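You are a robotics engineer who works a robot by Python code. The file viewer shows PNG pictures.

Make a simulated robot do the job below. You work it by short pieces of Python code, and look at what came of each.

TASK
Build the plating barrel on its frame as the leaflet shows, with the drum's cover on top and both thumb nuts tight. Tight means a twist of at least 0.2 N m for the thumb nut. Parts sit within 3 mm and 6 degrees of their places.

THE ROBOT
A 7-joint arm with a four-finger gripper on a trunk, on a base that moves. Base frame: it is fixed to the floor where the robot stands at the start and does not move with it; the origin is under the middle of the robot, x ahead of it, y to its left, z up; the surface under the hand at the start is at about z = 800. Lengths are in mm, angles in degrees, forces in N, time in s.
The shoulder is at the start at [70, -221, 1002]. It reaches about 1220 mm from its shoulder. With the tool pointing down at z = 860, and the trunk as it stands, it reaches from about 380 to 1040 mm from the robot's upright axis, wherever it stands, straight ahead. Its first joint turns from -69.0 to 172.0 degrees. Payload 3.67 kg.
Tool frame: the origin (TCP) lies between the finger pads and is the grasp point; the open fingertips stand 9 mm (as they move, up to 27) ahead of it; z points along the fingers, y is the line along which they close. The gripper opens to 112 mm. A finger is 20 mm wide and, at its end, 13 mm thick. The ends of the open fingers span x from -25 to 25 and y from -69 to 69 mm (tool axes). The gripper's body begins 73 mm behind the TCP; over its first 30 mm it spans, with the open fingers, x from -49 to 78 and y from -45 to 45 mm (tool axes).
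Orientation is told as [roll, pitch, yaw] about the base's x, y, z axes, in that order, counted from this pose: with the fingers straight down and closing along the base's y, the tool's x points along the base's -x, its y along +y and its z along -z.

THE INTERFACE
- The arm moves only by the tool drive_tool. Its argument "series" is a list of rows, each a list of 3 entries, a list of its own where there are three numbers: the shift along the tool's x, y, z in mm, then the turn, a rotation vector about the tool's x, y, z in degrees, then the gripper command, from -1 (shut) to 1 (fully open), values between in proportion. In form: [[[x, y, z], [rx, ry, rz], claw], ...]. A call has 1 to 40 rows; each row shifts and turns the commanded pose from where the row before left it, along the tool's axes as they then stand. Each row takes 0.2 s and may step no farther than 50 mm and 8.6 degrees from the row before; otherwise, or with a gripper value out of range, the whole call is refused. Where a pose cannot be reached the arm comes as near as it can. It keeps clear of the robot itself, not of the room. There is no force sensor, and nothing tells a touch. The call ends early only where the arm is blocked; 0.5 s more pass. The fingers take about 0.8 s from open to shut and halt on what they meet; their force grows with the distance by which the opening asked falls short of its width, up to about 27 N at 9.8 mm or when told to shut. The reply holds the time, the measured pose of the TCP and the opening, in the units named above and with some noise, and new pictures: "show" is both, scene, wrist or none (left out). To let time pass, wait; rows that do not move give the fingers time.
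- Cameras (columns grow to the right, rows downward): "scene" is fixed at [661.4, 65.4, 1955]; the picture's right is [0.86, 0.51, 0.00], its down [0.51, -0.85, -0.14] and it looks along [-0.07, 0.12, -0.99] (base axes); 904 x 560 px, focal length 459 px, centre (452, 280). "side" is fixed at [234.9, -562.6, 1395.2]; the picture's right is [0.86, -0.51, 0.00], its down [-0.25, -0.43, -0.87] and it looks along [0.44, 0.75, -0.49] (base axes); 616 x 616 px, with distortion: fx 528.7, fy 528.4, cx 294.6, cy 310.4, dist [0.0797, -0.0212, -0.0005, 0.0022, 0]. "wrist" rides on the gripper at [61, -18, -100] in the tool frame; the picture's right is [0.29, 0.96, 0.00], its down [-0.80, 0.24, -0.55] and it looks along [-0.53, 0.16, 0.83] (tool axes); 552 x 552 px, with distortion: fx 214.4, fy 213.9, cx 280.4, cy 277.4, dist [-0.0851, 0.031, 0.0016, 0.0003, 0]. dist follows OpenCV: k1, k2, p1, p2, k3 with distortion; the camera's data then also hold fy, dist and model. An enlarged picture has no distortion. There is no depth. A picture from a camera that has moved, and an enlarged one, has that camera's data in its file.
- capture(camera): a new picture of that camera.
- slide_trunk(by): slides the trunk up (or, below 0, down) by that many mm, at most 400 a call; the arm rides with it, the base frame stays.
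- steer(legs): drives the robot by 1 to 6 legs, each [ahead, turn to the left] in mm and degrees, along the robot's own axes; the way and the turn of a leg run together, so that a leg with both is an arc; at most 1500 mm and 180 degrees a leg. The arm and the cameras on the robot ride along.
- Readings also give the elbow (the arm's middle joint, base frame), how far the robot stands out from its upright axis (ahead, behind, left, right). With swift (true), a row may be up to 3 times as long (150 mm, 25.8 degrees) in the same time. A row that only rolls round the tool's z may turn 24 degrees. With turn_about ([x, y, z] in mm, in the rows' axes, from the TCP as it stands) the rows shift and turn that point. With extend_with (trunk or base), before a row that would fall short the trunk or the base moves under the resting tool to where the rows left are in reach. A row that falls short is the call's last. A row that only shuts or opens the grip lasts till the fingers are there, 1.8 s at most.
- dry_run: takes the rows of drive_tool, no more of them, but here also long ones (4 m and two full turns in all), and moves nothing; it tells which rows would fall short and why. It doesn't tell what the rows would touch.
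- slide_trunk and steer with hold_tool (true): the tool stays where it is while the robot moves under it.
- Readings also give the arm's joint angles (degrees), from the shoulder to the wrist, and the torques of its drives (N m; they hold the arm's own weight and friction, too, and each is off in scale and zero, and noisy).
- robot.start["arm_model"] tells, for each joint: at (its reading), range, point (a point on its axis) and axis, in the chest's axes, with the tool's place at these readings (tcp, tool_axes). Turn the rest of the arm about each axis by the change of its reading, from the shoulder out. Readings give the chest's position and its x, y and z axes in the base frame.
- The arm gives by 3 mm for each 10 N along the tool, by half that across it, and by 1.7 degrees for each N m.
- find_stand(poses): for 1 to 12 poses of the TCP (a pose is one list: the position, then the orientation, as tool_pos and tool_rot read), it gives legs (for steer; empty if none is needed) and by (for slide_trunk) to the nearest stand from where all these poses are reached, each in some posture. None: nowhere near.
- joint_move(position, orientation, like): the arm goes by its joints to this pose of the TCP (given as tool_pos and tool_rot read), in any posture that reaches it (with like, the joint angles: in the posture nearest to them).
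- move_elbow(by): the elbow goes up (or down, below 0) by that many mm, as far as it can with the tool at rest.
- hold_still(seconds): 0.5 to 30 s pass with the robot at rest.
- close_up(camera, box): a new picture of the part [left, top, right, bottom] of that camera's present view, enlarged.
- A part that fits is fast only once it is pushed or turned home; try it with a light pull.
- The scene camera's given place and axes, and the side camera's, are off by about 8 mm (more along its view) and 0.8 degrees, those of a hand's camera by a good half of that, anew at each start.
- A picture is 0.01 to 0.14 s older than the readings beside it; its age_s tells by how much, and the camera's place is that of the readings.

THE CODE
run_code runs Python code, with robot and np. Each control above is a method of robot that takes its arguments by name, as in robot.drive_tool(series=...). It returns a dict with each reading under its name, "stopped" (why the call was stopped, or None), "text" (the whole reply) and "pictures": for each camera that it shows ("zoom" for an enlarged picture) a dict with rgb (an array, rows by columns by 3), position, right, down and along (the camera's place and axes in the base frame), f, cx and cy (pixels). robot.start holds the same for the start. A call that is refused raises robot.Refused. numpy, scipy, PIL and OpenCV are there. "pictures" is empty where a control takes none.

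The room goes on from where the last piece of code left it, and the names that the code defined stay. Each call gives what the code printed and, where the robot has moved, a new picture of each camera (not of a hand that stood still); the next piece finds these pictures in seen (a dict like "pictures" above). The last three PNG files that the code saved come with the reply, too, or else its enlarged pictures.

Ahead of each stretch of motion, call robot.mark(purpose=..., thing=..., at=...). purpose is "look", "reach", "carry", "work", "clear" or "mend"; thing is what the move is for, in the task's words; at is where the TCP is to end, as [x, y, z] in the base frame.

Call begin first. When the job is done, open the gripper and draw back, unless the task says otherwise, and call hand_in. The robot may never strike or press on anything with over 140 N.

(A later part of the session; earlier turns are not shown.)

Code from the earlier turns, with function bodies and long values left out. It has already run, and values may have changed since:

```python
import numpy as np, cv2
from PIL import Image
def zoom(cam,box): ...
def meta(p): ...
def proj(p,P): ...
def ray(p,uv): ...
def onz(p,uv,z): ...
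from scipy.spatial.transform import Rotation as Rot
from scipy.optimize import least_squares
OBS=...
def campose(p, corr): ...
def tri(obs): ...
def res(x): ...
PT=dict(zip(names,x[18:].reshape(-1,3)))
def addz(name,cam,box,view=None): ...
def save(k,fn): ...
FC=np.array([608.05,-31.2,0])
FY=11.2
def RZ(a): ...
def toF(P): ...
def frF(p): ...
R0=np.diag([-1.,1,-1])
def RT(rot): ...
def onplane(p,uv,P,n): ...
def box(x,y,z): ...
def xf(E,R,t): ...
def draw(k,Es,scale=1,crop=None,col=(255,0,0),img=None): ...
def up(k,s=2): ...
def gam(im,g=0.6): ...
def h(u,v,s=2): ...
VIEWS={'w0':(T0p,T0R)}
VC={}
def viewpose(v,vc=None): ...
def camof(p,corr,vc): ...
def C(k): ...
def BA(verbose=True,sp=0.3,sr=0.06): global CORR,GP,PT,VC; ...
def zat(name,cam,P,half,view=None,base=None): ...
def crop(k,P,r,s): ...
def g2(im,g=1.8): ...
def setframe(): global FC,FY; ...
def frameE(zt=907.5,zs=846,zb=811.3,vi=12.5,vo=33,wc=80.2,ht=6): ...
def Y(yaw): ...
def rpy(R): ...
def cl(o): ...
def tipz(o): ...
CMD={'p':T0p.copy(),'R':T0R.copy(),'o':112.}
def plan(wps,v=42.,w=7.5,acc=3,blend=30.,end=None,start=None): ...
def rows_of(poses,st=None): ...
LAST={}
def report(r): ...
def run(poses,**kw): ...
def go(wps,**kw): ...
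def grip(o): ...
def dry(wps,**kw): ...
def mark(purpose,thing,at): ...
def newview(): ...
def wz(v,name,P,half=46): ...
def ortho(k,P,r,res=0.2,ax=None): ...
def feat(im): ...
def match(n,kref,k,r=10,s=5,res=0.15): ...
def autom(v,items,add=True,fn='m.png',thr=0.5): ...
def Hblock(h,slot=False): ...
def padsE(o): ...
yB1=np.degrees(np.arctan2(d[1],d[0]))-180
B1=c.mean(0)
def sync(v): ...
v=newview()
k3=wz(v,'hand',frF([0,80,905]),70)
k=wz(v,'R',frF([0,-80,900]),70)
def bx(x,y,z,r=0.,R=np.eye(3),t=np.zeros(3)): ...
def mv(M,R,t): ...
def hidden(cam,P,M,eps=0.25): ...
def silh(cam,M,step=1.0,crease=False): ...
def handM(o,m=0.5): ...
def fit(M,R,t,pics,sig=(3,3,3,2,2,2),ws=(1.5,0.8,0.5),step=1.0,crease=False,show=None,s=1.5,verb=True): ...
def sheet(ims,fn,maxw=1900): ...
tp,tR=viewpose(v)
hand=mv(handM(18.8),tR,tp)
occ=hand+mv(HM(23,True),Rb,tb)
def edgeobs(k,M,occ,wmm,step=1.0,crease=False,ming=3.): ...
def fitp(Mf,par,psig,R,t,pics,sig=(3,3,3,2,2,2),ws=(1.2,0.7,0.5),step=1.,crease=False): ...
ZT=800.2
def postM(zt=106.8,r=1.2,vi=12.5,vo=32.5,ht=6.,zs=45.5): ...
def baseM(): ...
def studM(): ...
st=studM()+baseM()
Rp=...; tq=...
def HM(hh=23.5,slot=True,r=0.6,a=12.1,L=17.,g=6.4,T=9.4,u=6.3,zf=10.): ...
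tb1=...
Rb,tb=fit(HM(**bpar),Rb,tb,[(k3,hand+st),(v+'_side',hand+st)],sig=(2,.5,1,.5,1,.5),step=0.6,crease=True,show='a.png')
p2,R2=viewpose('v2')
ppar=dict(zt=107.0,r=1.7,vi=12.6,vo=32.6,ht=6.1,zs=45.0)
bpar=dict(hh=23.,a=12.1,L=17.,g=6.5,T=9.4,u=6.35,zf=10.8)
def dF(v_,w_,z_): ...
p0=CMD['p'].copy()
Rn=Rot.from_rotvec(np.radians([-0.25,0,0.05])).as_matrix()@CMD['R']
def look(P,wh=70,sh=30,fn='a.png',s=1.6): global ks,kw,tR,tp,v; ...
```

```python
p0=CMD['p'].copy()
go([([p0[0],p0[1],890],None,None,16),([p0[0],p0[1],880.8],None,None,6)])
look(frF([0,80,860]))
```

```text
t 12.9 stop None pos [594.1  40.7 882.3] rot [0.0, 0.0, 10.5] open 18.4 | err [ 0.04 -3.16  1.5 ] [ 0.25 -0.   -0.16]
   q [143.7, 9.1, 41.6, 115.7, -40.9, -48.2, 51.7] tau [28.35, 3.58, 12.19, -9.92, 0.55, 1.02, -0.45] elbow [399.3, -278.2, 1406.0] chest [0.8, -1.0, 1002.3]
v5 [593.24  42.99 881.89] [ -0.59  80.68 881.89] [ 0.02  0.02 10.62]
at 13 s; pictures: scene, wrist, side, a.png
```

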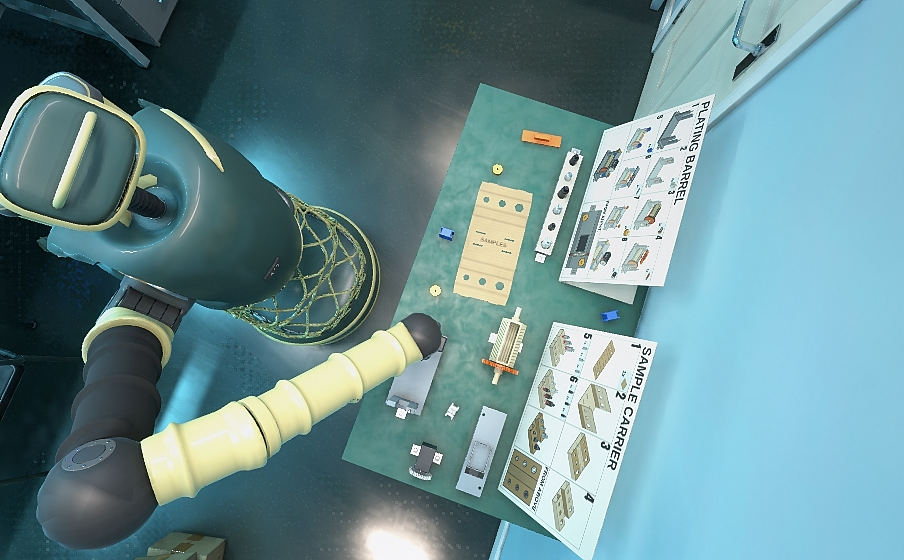

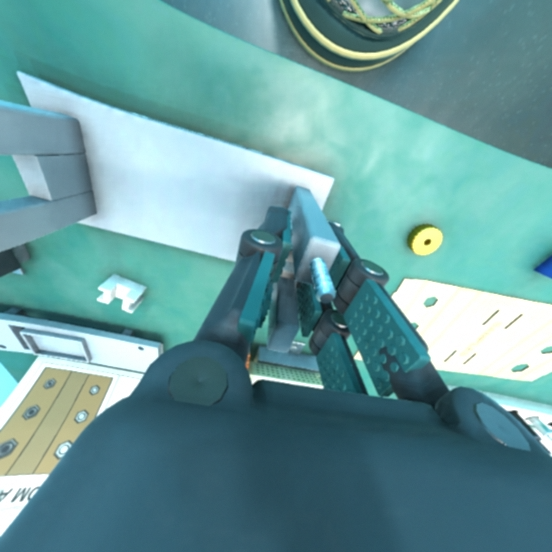

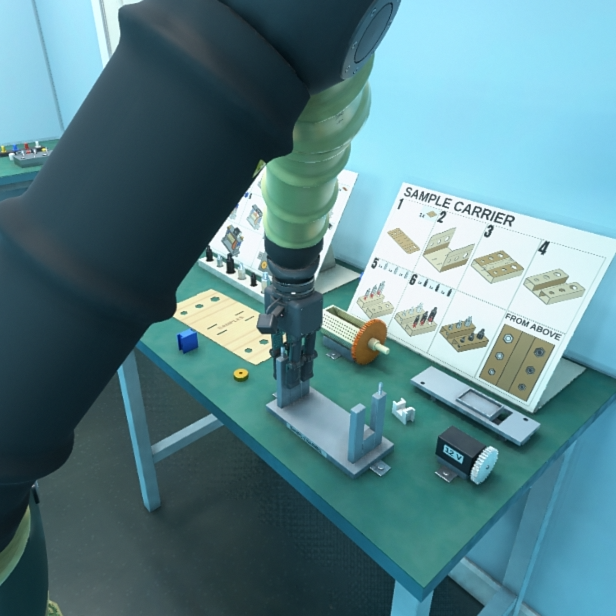

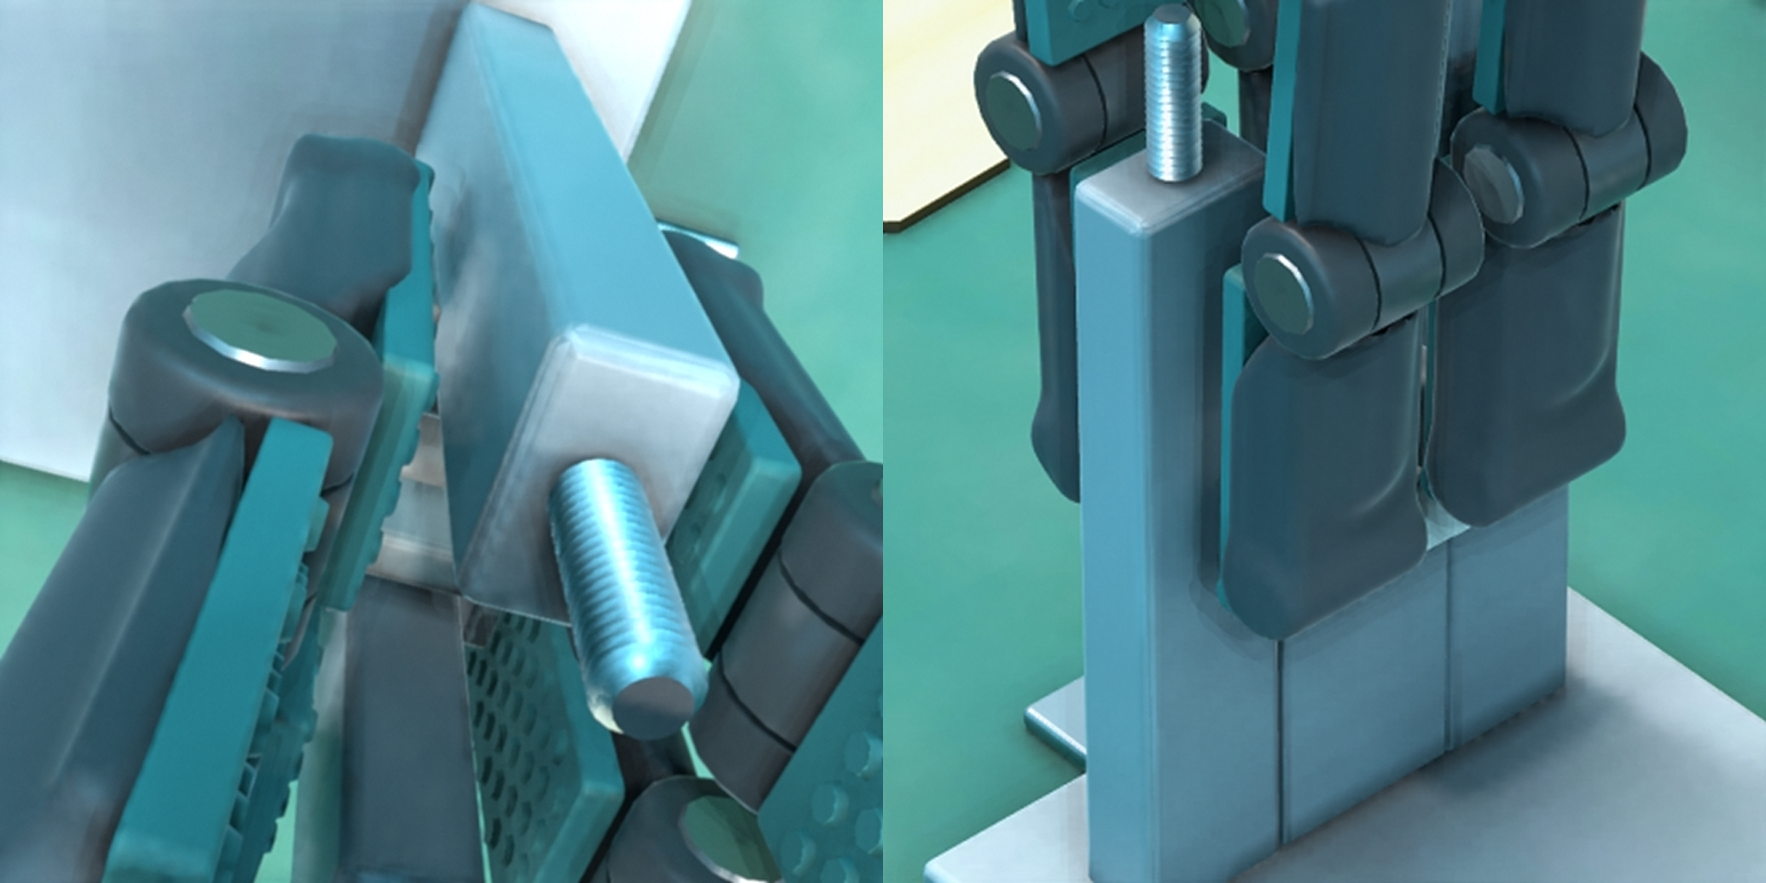

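```python
Rb2,tb2=fit(HM(**bpar),RZ(87.08),np.array([732,-76.5,ZT]),[('s_B2',[]),('d_B2',[])],sig=(2,2,.3,.1,.1,1),ws=(2,1,.6),step=0.6,crease=True)
yB2=np.degrees(np.arctan2(Rb2[1,0],Rb2[0,0])); print(tb2,yB2)
CMD['p']=CMD['p']+[-0.1,-1.3,0.3]
mark('clear','first white bearing',CMD['p']+[0,0,90])
grip(34)
p0=CMD['p'].copy()
ps=plan([(p0+[0,0,100],None,None),([tb2[0]-15,tb2[1]+12,965],Y(yB2-8),38),([tb2[0],tb2[1],900],Y(yB2),38),([tb2[0],tb2[1],836.5],None,34,25)],blend=28)
mark('reach','second white bearing',[tb2[0],tb2[1],836.5])
run(ps)
look(tb2+[0,0,15])
```

```text
fit d [-0.31 -0.36 -0.19 -0.05  0.05  0.11] sd [0.03 0.02 0.04 0.08 0.08 0.07] n [347, 299] mad 0.07
[732.34 -76.83 800.01] 87.18729501942548
t 13.6 stop None pos [593.5  42.  880.9] rot [0.0, 0.0, 10.6] open 34.6 | err [-0.46 -0.56 -0.2 ] [ 0.25 -0.   -0.06]
   q [143.7, 9.0, 41.6, 115.8, -40.9, -48.0, 51.7] tau [30.14, 5.53, 12.07, -10.99, 0.25, 0.3, -0.56] elbow [397.5, -281.3, 1400.2] chest [1.0, -1.0, 1002.2]
t 17.7 stop None pos [730.2 -76.  835. ] rot [0.4, -0.2, 86.9] open 34.6 | err [-2.14  0.83 -1.5 ] [ 0.22  0.39 -0.29]
   q [124.7, 27.0, 49.7, 103.0, -61.8, -64.0, -28.8] tau [38.6, -2.3, 17.85, -7.93, 0.07, 0.44, -0.49] elbow [475.3, -433.9, 1252.6] chest [0.1, 0.1, 1001.6]
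v6 [731.96 -75.64 835.3 ] [114.11 -61.3  835.3 ] [ 0.35 -0.17 86.79]
at 18 s; pictures: scene, wrist, side, a.png
```

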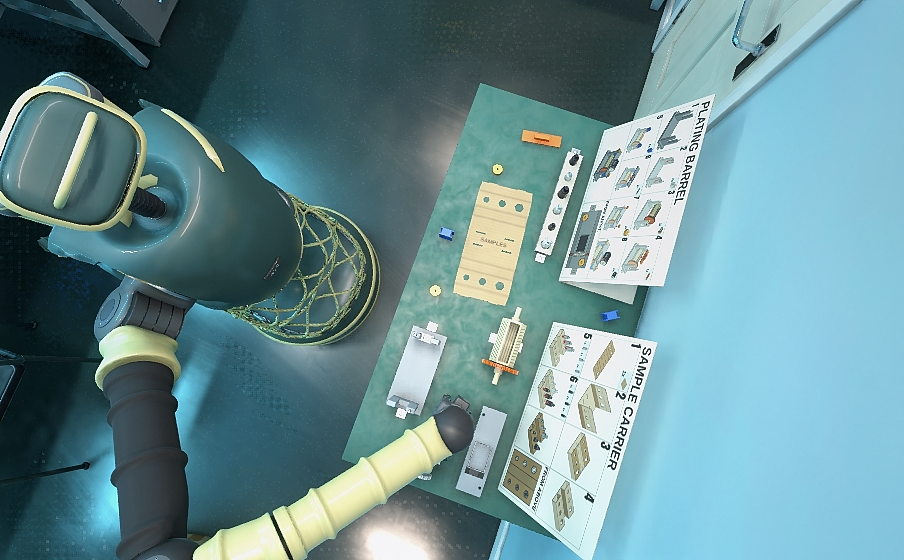

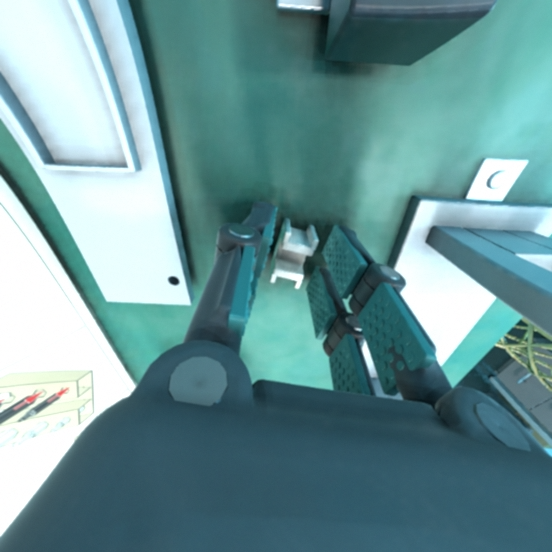

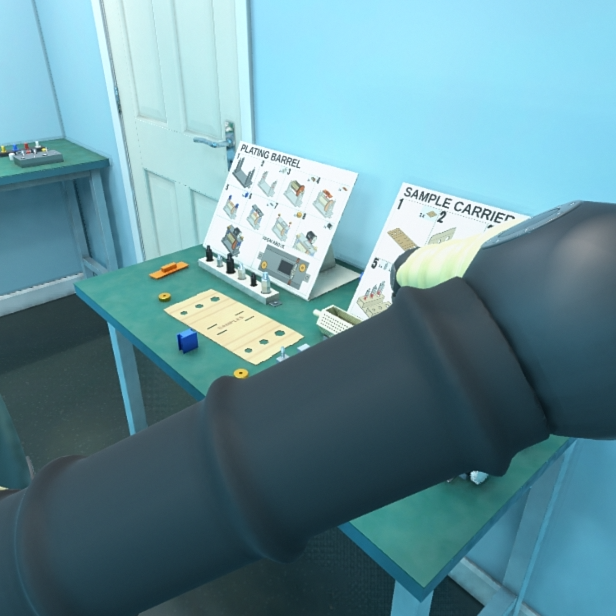

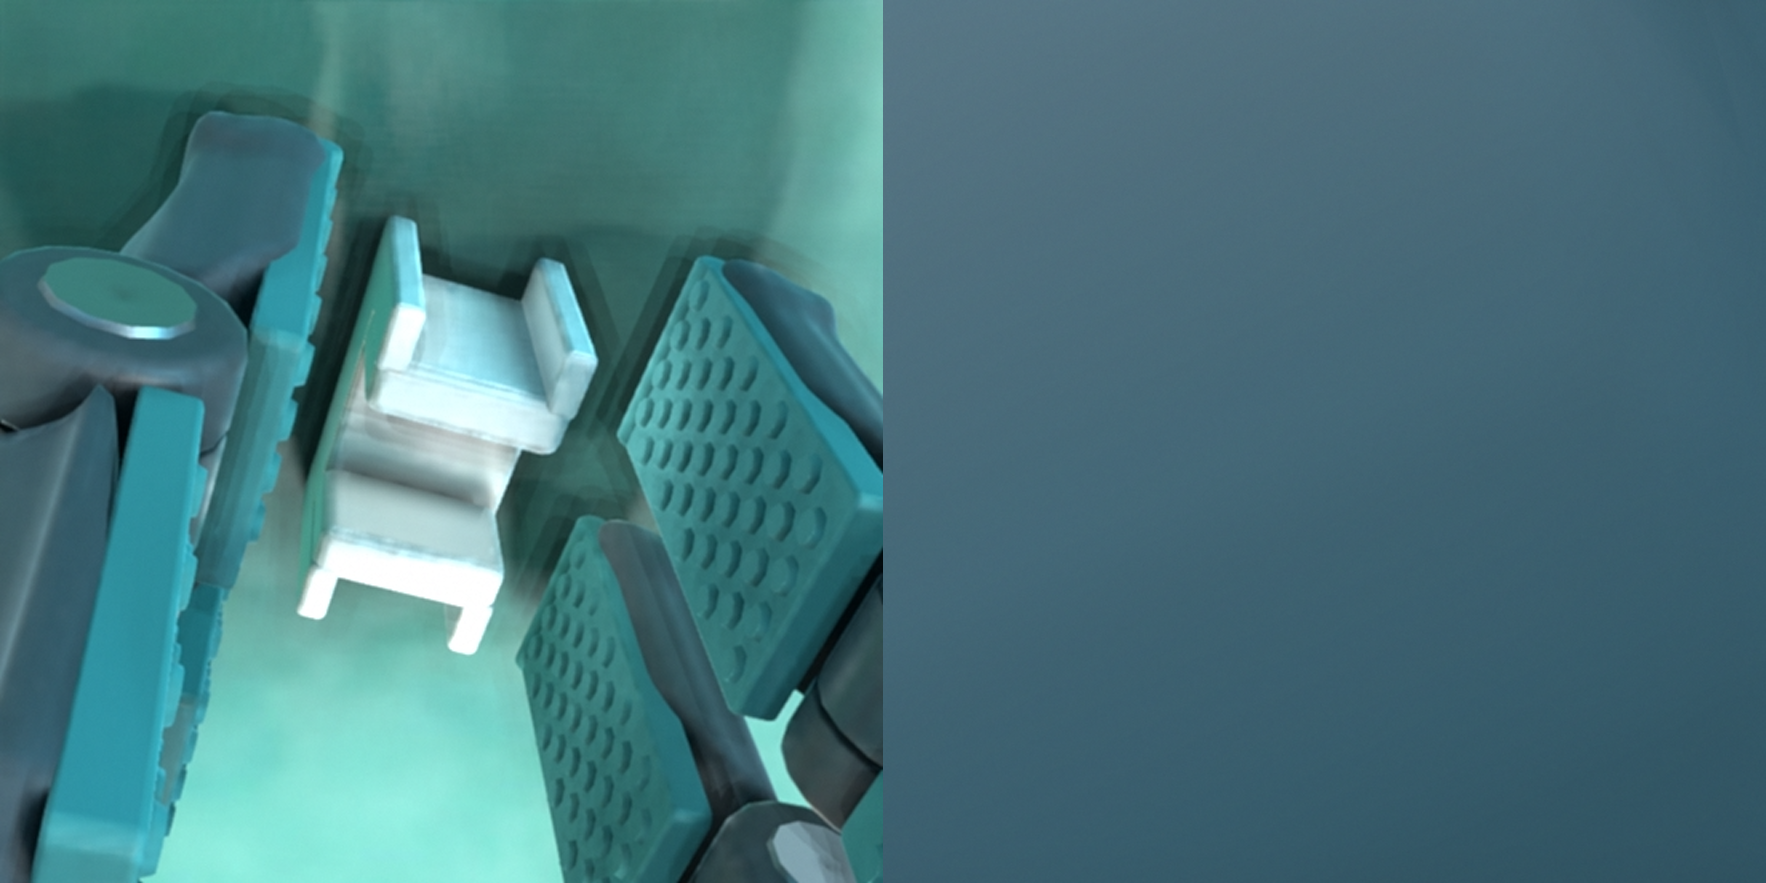

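```python
hand=mv(handM(34.6),tR,tp)
Rb,tb=fit(HM(**bpar),Rb2,tb2,[(kw,hand)],sig=(2,2,1,.2,.2,.7),ws=(2,1,.6),step=0.6,crease=True,show='b.png')
hb=tR.T@(tb-tp); print('bearing in tool',hb,Rot.from_matrix((tR@R0).T@Rb).as_rotvec(degrees=True))
zat('s_chk','scene',frF([0,80,870]),22); save('s_chk','c.png')
grip(0)
T=frF([0,-80,907.2+hb[2]+4])-Y(FY+.1)@[hb[0],0,0]
mark('carry','second white bearing to the right slot',frF([0,-80,880.5]))
p0=CMD['p'].copy()
go([(p0+[-2,0,80],None,None),([T[0]+18,T[1]+6,995],Y(FY+6),None),([T[0],T[1],980],Y(FY+.1),None,25),(T,None,None,16)],blend=25)
look(frF([0,-80,908]))
```

```text
fit d [ 0.91 -0.57 -0.44 -0.12  0.09 -0.41] sd [0.1  0.06 0.22 0.14 0.15 0.11] n [247] mad 0.04
bearing in tool [ 0.36 -1.24 35.72] [-0.52  0.31 -0.01]
t 18.2 stop None pos [730.5 -76.3 834.6] rot [0.4, -0.2, 86.9] open 19.2 | err [-1.84  0.53 -1.9 ] [ 0.22  0.39 -0.29]
   q [124.7, 27.1, 49.6, 103.0, -61.8, -64.0, -28.8] tau [38.54, -2.49, 18.02, -8.04, 0.07, 0.36, -0.51] elbow [475.3, -433.9, 1252.6] chest [0.2, -0.1, 1001.5]
t 22.0 stop None pos [ 623.6 -115.1  947. ] rot [0.3, 0.0, 10.8] open 19.2 | err [ 0.06 -0.29  0.08] [0.29 0.06 0.17]
   q [148.2, 27.3, 37.3, 116.8, -46.5, -59.6, 41.8] tau [29.29, -6.38, 14.69, -11.27, 0.23, 0.38, -0.49] elbow [344.1, -441.6, 1388.7] chest [0.8, -0.9, 1002.6]
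v7 [ 623.74 -113.66  947.5 ] [  0.77 -78.91 947.5 ] [ 0.39  0.02 10.75]
at 22 s; pictures: scene, wrist, side, b.png, c.png, a.png
```

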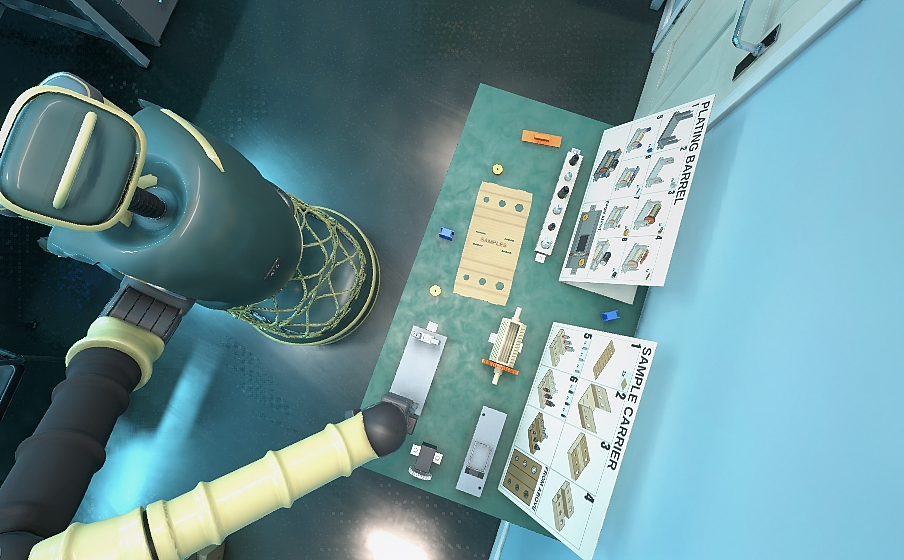

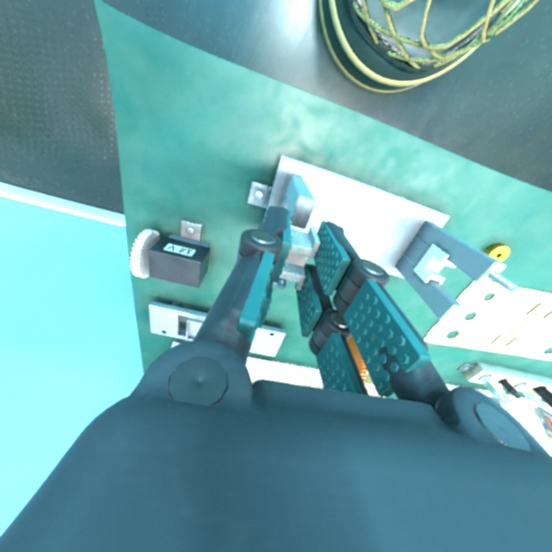

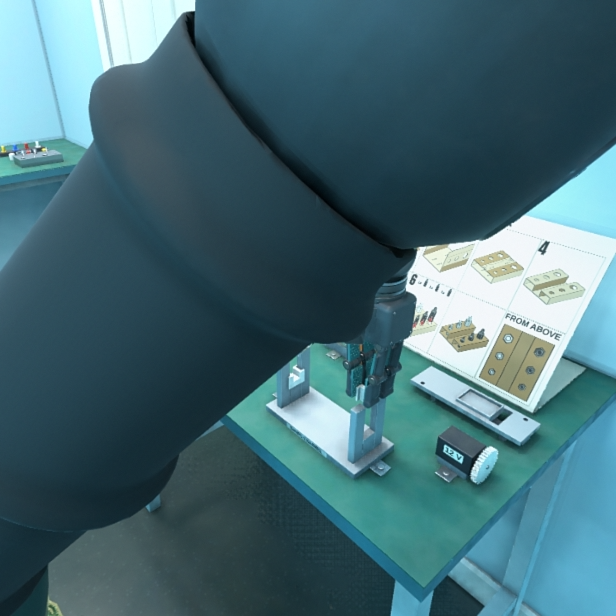

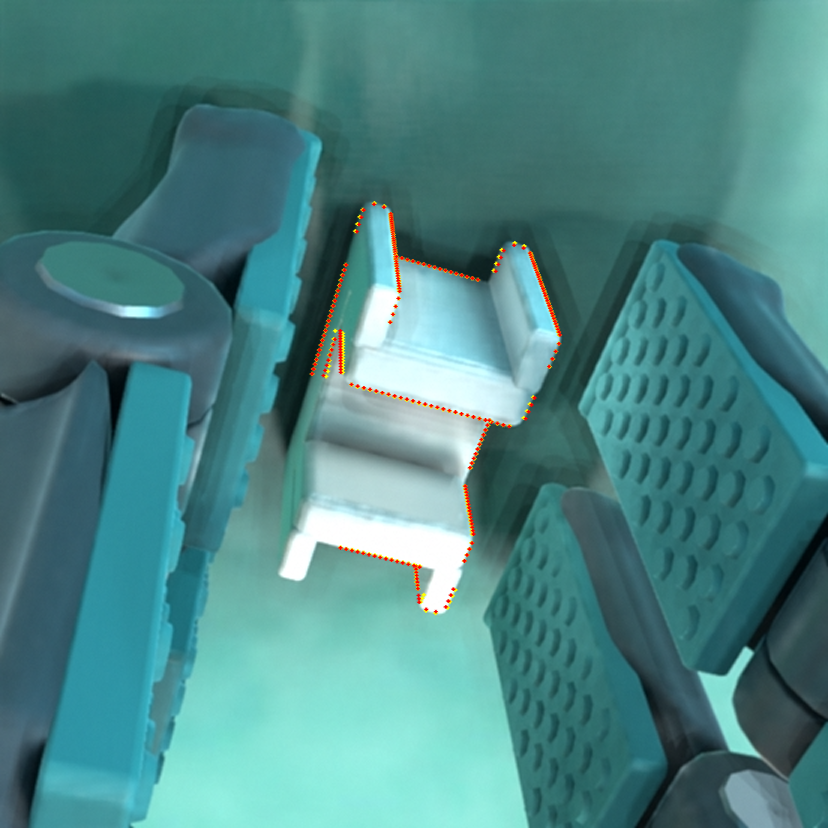

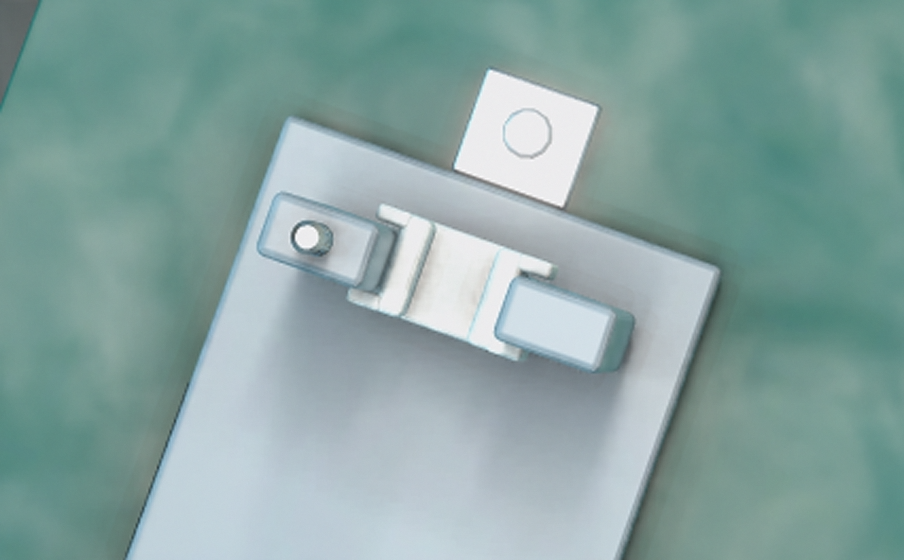

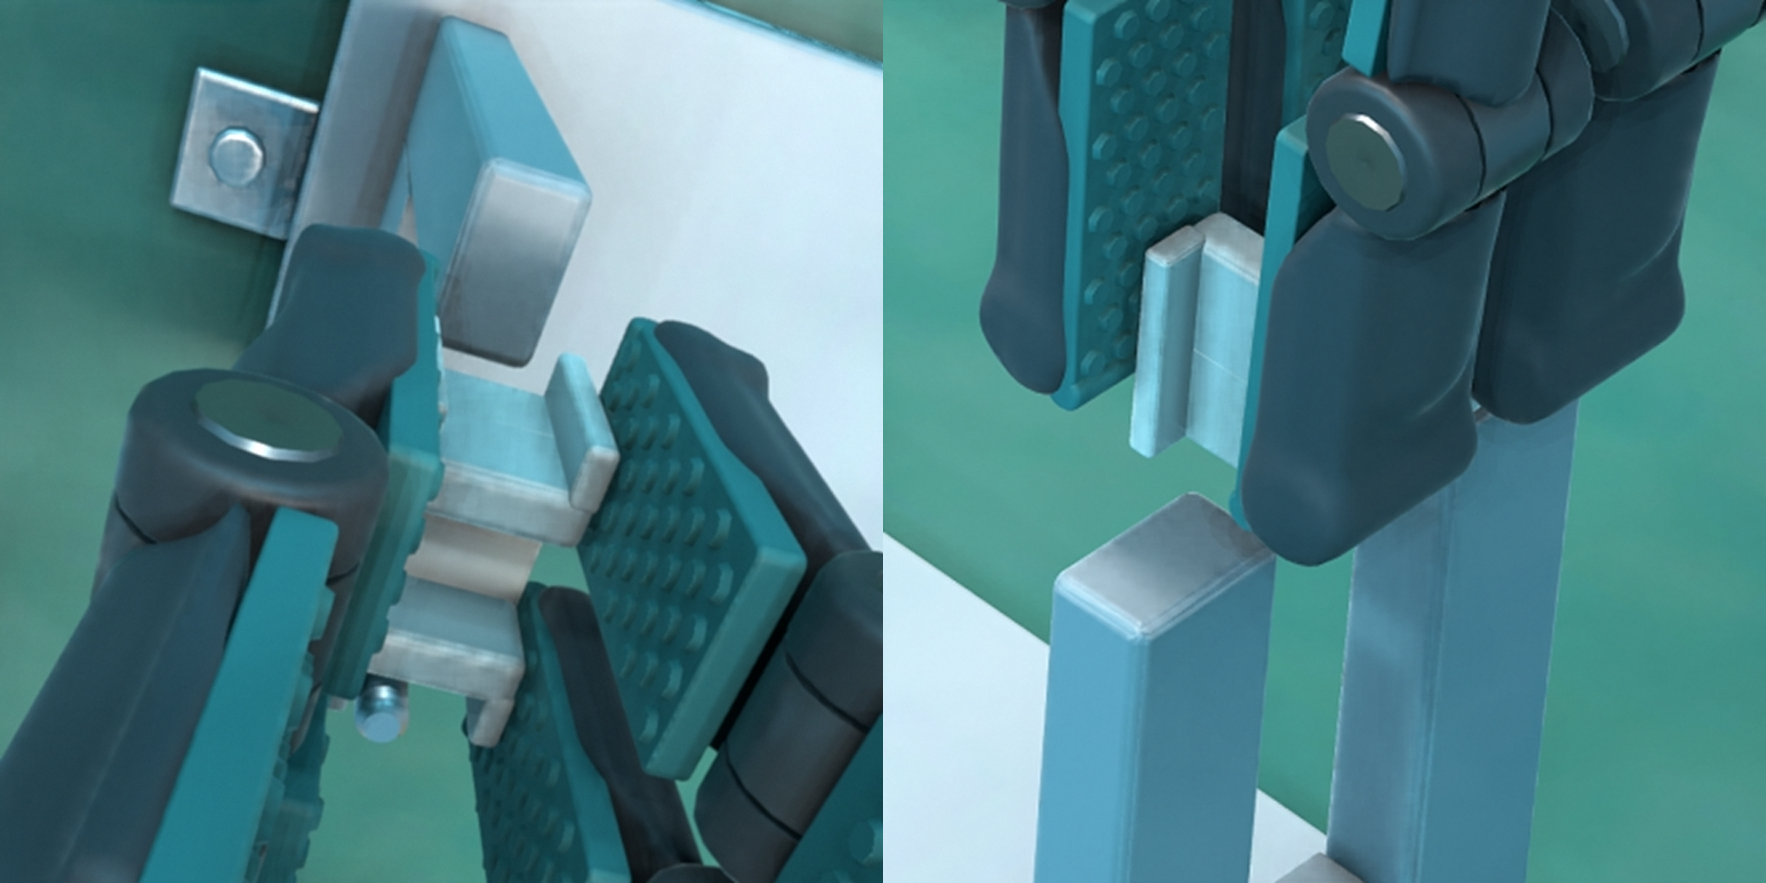

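```python
def postsM(): return mv(postM(**ppar),RZ(FY+.05),frF([0,80,ZT]))+mv(postM(**ppar),RZ(FY+.05),frF([0,-80,ZT]))
def locate(v,M,pics,show=None,sig=(.8,.8,.8,.1,.1,.1),ws=(2.,1.,.6),step=1.5,crease=False):
    """correct the tool pose of view v by a fixed model M (world) seen in its wrist pictures"""
    global tp,tR
    p,R=viewpose(v)
    Rf,tf=fit(mv(M,np.eye(3),-p),np.eye(3),p,pics,sig=sig,ws=ws,step=step,show=show,crease=crease)
    Rn=Rf.T@R; pn=p+Rf.T@(p-tf); p0,R0_=VIEWS[v]
    VC[v]=np.r_[pn-p0,Rot.from_matrix(Rn@R0_.T).as_rotvec(degrees=True)]
    tp,tR=viewpose(v); print('tool',tp,toF(tp),rpy(tR),'true-cmd',tp-CMD['p'])
kL=wz(v,'L',frF([0,80,870]),75); kR=wz(v,'R',frF([0,-70,850]),60)
occ=mv(handM(18.8),tR,tp)+mv(HM(**bpar),tR@R0,tp+tR@[hb[0],0,hb[2]])+studM()+mv(HM(**bpar),RZ(FY),frF([0,80,ZT+45]))
locate(v,postsM()+baseM(),[(kw,occ),(kL,occ)],show='a.png')
hand=mv(handM(18.8),tR,tp)
Rb,tb=fit(HM(**bpar),tR@R0,tp+tR@[hb[0],0,hb[2]],[(kw,hand+studM()),(ks,hand+studM())],sig=(.5,.3,.5,.3,.5,.3),step=0.6,crease=True,show='b.png')
print('bearing in tool',tR.T@(tb-tp),Rot.from_matrix((tR@R0).T@Rb).as_rotvec(degrees=True),'in frame',toF(tb))
Rp,tq=fit(postM(**ppar),RZ(FY),frF([0,-80,ZT]),[(kw,occ+baseM()),(ks,occ+baseM())],sig=(1,1,.2,.02,.02,.1),step=1.5)
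print('bearing vs post',Rp.T@(tb-tq),Rot.from_matrix(Rp.T@Rb).as_rotvec(degrees=True))
```

```text
fit d [ 1.67  1.18 -0.23  0.18 -0.03  0.18] sd [0.07 0.11 0.15 0.05 0.03 0.02] n [154, 275] mad 0.08
tool [ 622.07 -114.83  947.74] [ -1.09 -79.75 947.74] [ 0.22  0.08 10.58] true-cmd [-1.47 -0.02  0.82]
fit d [ 0.68 -0.16  0.6  -0.12  0.11  0.2 ] sd [0.1  0.08 0.18 0.21 0.24 0.18] n [116, 57] mad 0.10
bearing in tool [-0.31 -0.16 35.12] [-0.12  0.11  0.2 ] in frame [ -0.82 -79.77 912.62]
fit d [-0.1  -0.06  0.04  0.01  0.01  0.15] sd [0.08 0.06 0.13 0.02 0.02 0.06] n [123, 128] mad 0.09
bearing vs post [ -0.74   0.31 112.38] [0.09 0.19 0.1 ]
at 22 s; pictures: a.png, b.png
```

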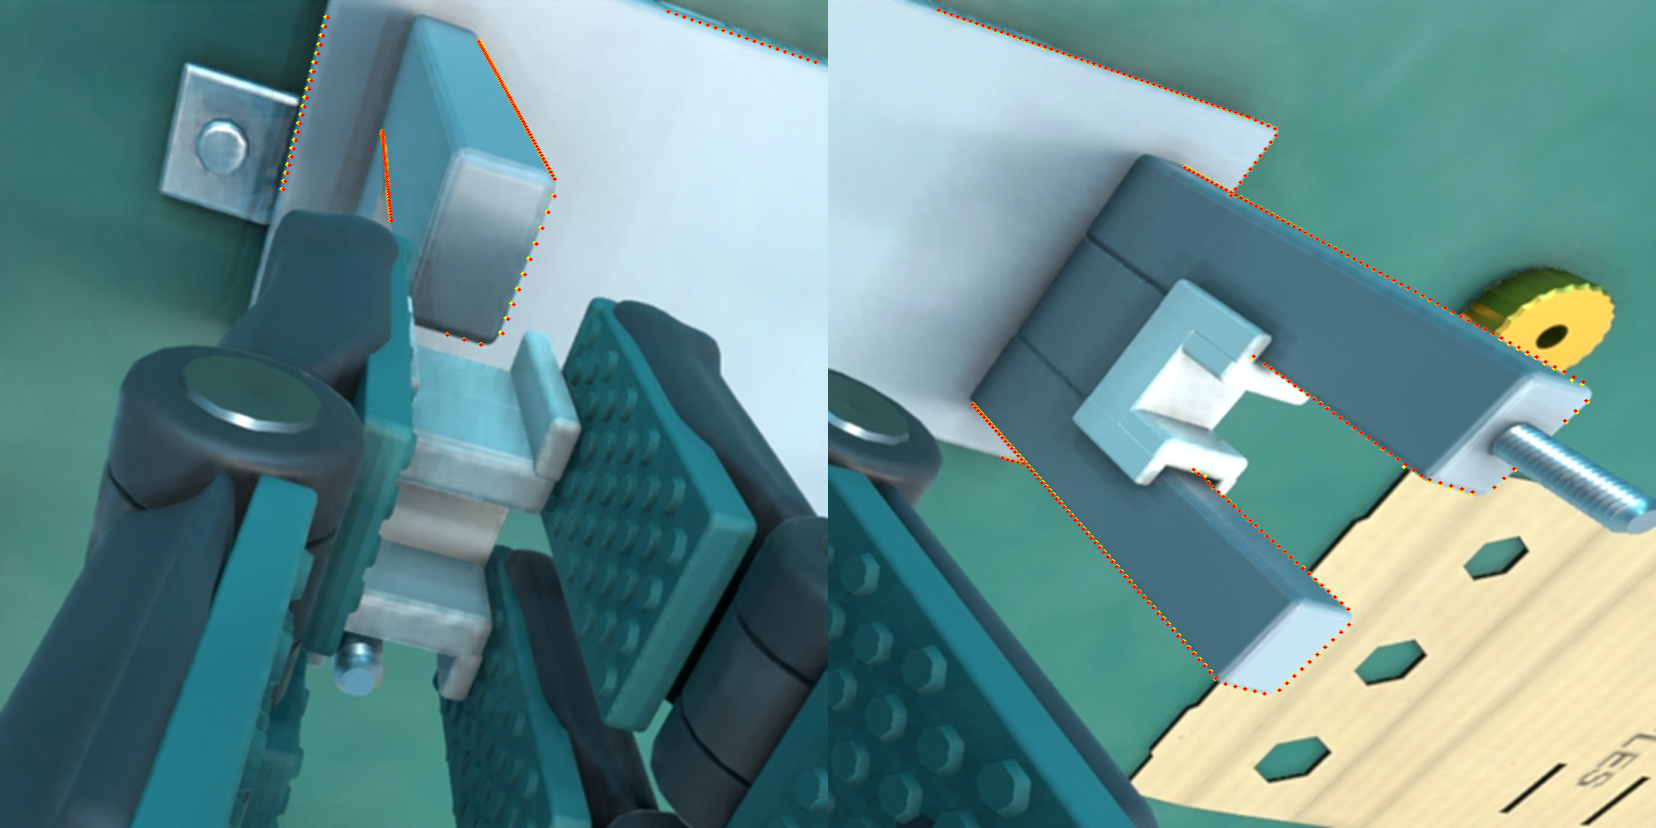

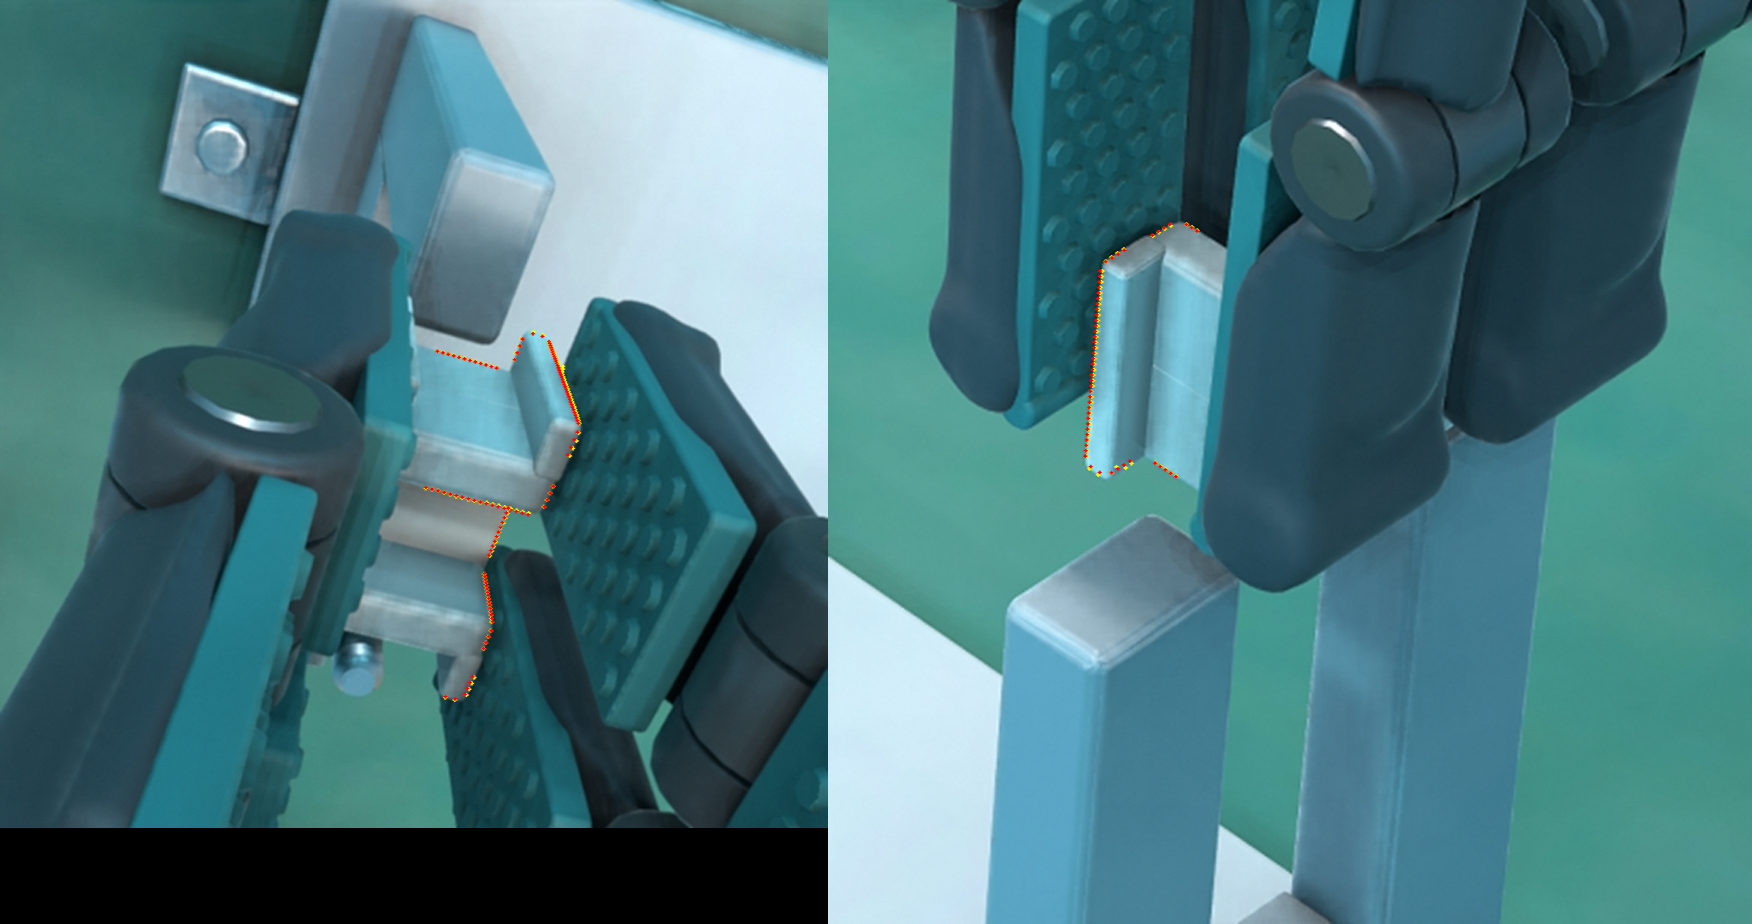

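```python
def adopt():
    CMD['p']=tp.copy(); CMD['R']=tR.copy()
adopt(); tau0=np.array(LAST['joint torques']); p0=CMD['p'].copy()
go([(p0+dF(0.85,-0.3,-2),Y(FY+.05),None,4),(p0+dF(0.85,-0.3,-8.5),None,None,4)],blend=0.5)
dt=np.array(LAST['joint torques'])-tau0; print(dt)
if abs(dt[0])<1.5 and abs(dt[3])<1.3:
    p0=CMD['p'].copy(); go([([p0[0],p0[1],890],None,None,16),([p0[0],p0[1],879.8],None,None,6)])
look(frF([0,-80,865]))
```

```text
t 22.9 stop None pos [ 624.  -115.5  937.8] rot [-0.1, -0.1, 10.4] open 19.2 | err [ 1.04 -0.53 -1.44] [-0.08 -0.12 -0.18]
   q [148.0, 26.7, 36.6, 117.2, -47.0, -58.5, 42.6] tau [29.4, -6.0, 13.93, -10.9, 0.07, 0.41, -0.49] elbow [345.8, -435.9, 1389.4] chest [0.8, -0.8, 1002.6]
[ 0.11  0.38 -0.76  0.37 -0.16  0.03  0.  ]
t 24.3 stop None pos [ 624.7 -116.5  881.4] rot [0.0, -0.1, 10.4] open 19.2 | err [ 1.74 -1.53  1.6 ] [ 0.02 -0.1  -0.18]
   q [144.1, 25.7, 34.9, 118.9, -51.2, -53.2, 45.3] tau [27.69, -6.45, 12.56, -9.71, -0.16, 0.66, -0.47] elbow [371.2, -427.8, 1374.8] chest [0.7, -1.0, 1002.1]
v8 [ 624.27 -115.1   881.39] [  1.03 -80.41 881.39] [ 0.07 -0.25 10.27]
at 24 s; pictures: scene, wrist, side, a.png
```

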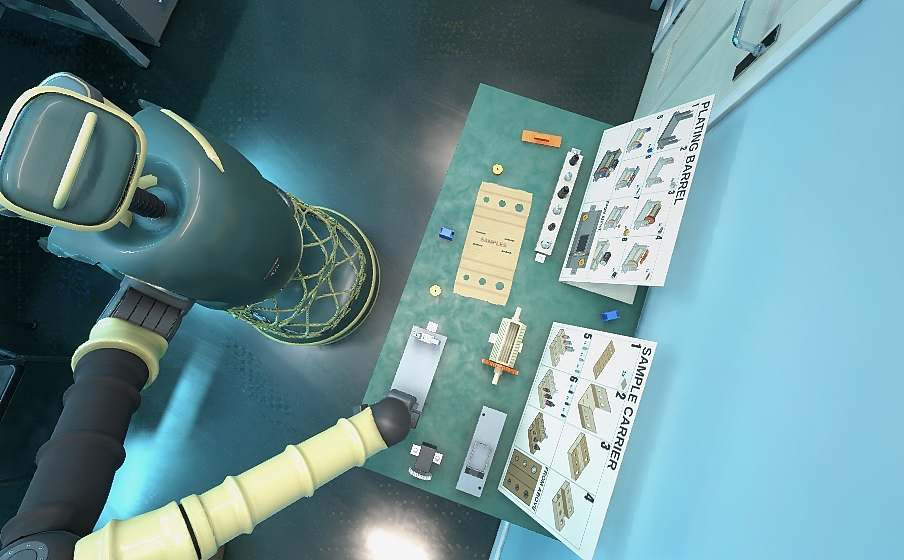

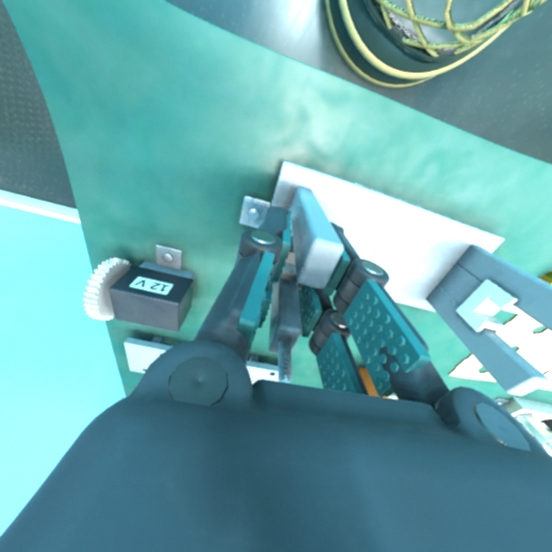

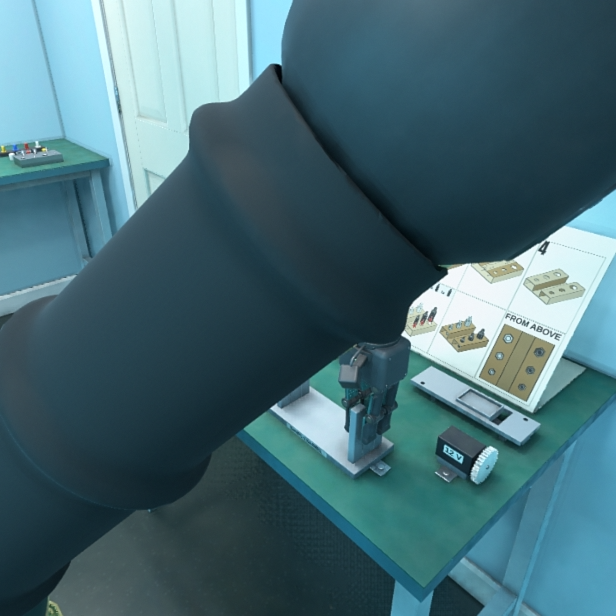

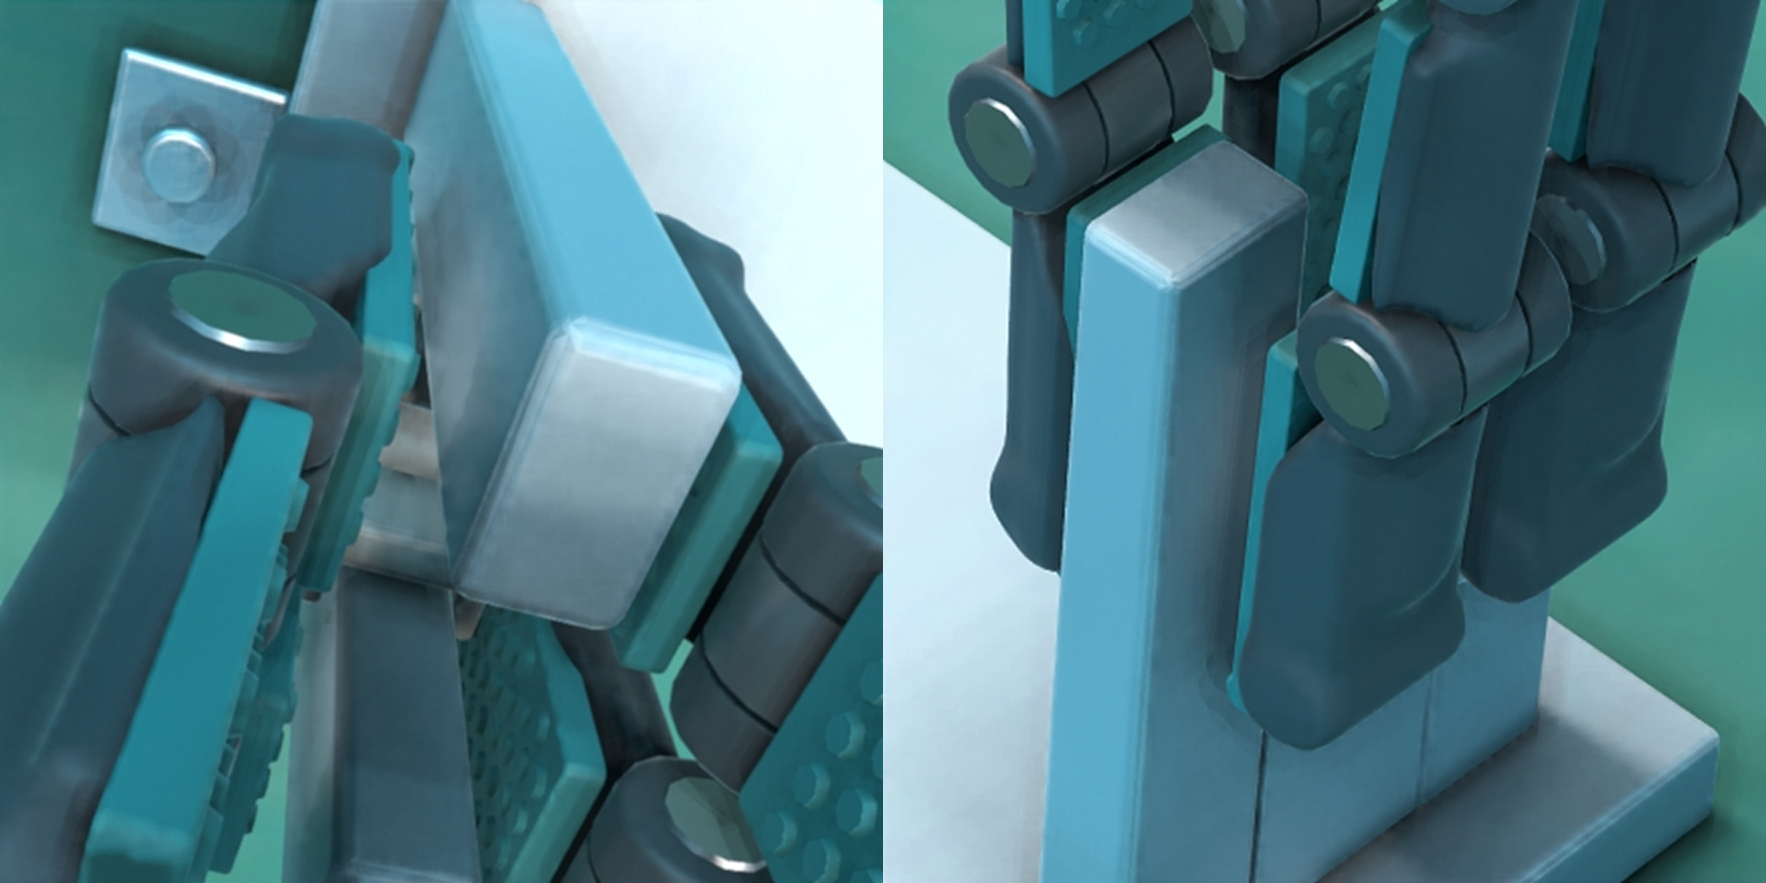

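```python
_hidden_box=hidden; _silh_box=silh
def cyl(rad,z,R=np.eye(3),t=np.zeros(3),n=0,rims=(1,1),sides=True,ph=0.):
    """cylinder (n=0) or n-sided prism along local z; rad = corner radius"""
    return dict(kind='c',c=R@np.array([0,0,(z[0]+z[1])/2])+t,R=R,rad=rad,hl=abs(z[1]-z[0])/2,n=n,rims=rims,sides=sides,ph=ph)
def planes(b):
    n=b['n'] or 24; a=b['ph']+(np.arange(n)+.5)*2*np.pi/n
    Nn=np.r_[np.c_[np.cos(a),np.sin(a),np.zeros(n)],[[0,0,1],[0,0,-1]]]
    return Nn,np.r_[np.full(n,b['rad']*np.cos(np.pi/n)),b['hl'],b['hl']]
def hidden(cam,P,M,eps=0.25):
    hid=_hidden_box(cam,P,[b for b in M if 'kind' not in b],eps)
    for b in M:
        if 'kind' not in b: continue
        Nn,dd=planes(b); o=(cam-b['c'])@b['R']; d=(P-cam)@b['R']; den=d@Nn.T; num=dd-0.06-Nn@o
        with np.errstate(all='ignore'): t=num/den
        tn=np.where(den<0,t,-np.inf).max(1); tf=np.where(den>0,t,np.inf).min(1)
        hid|=(tn<tf)&(tn<1-eps/np.linalg.norm(d,axis=1))&(tf>0)
    return hid
def silh(cam,M,step=1.0,crease=False):
    B=[b for b in M if 'kind' not in b]; P=[];D=[];N=[]
    if B:
        a=_silh_box(cam,B,step,crease); P.append(a[0]);D.append(a[1]);N.append(a[2])
    for b in M:
        if 'kind' not in b: continue
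        o=(cam-b['c'])@b['R']; r=b['rad']; hl=b['hl']; p=[];d=[]
        zs=np.linspace(-hl+.8,hl-.8,max(int(2*hl/step),2))
        if b['n']==0:
            ro=np.hypot(*o[:2])
            if ro>r and b['sides']:
                for s in (-1,1):
                    a=np.arctan2(o[1],o[0])+s*np.arccos(r/ro); p+=[[r*np.cos(a),r*np.sin(a),z] for z in zs]; d+=[[0,0,1]]*len(zs)
            for s,on in zip((-1,1),b['rims']):
                if not on: continue
                for a in np.linspace(0,2*np.pi,max(int(6.28*r/step),16),endpoint=False):
                    fs=o[0]*np.cos(a)+o[1]*np.sin(a)>r; fe=s*o[2]>hl
                    if fs!=fe or (fs and on==2): p.append([r*np.cos(a),r*np.sin(a),s*hl]); d.append([-np.sin(a),np.cos(a),0])
        else:
            Nn,dd=planes(b); f=Nn@o>dd; n=b['n']; V=[r*np.array([np.cos(b['ph']+i*2*np.pi/n),np.sin(b['ph']+i*2*np.pi/n)]) for i in range(n+1)]
            for i in range(n):
                if f[i]!=f[(i-1)%n]: p+=[[*V[i],z] for z in zs]; d+=[[0,0,1]]*len(zs)
                for s,fe,on in ((-1,f[n+1],b['rims'][0]),(1,f[n],b['rims'][1])):
                    if on and f[i]!=fe:
                        e=V[i+1]-V[i]
                        for q in np.linspace(.05,.95,int(r/step)): p.append([*(V[i]+q*e),s*hl]); d.append([*(e/np.linalg.norm(e)),0])
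        if not p: continue
        p=np.array(p,float);d=np.array(d,float); nn=np.cross(d,p-o); nn/=np.linalg.norm(nn,axis=1)[:,None]; nn*=np.sign((nn*p).sum(1))[:,None]
        P.append(p@b['R'].T+b['c']);D.append(d@b['R'].T);N.append(nn@b['R'].T)
    return np.vstack(P),np.vstack(D),np.vstack(N)
RY_=Rot.from_euler('x',-90,degrees=True).as_matrix()  # local z -> +y (w)
for n,obs in [('shaftR',{'s_drum':(416,504),'d_drum':(541,418)}),('dr0',OBS['dr0']),('dr1',OBS['dr1']),('dr2',OBS['dr2'])]: print(n,toF(tri(obs)))
zd=849
for n,uv in [('shaftL',(568,47)),('shaftR',(416,505)),('colL',(548,107)),('colR',(440,437)),('gear',(343,353)),('gear',(338,372)),('gear',(565,431)),('gear',(561,451)),('hexL',(471,106)),('hexL',(613,157)),('hexR',(386,357)),('hexR',(530,408))]: print(n,toF(onz(C('s_drum'),uv,zd)))
```

```text
shaftR [184.83  33.41 848.08]
dr0 [155.49 187.79 847.2 ]
dr1 [170.83 187.1  872.84]
dr2 [200.78 187.71 872.84]
shaftL [184.39 222.68 849.  ]
shaftR [184.84  33.12 849.  ]
colL [184.42 197.36 849.  ]
colR [185.3   60.93 849.  ]
gear [138.99  78.92 849.  ]
gear [139.53  71.31 849.  ]
gear [230.64  79.44 849.  ]
gear [231.58  71.63 849.  ]
hexL [155.45 187.54 849.  ]
hexL [214.95 187.15 849.  ]
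hexR [155.41  83.09 849.  ]
hexR [214.94  83.27 849.  ]
at 24 s; pictures: none, as the robot has not moved
```

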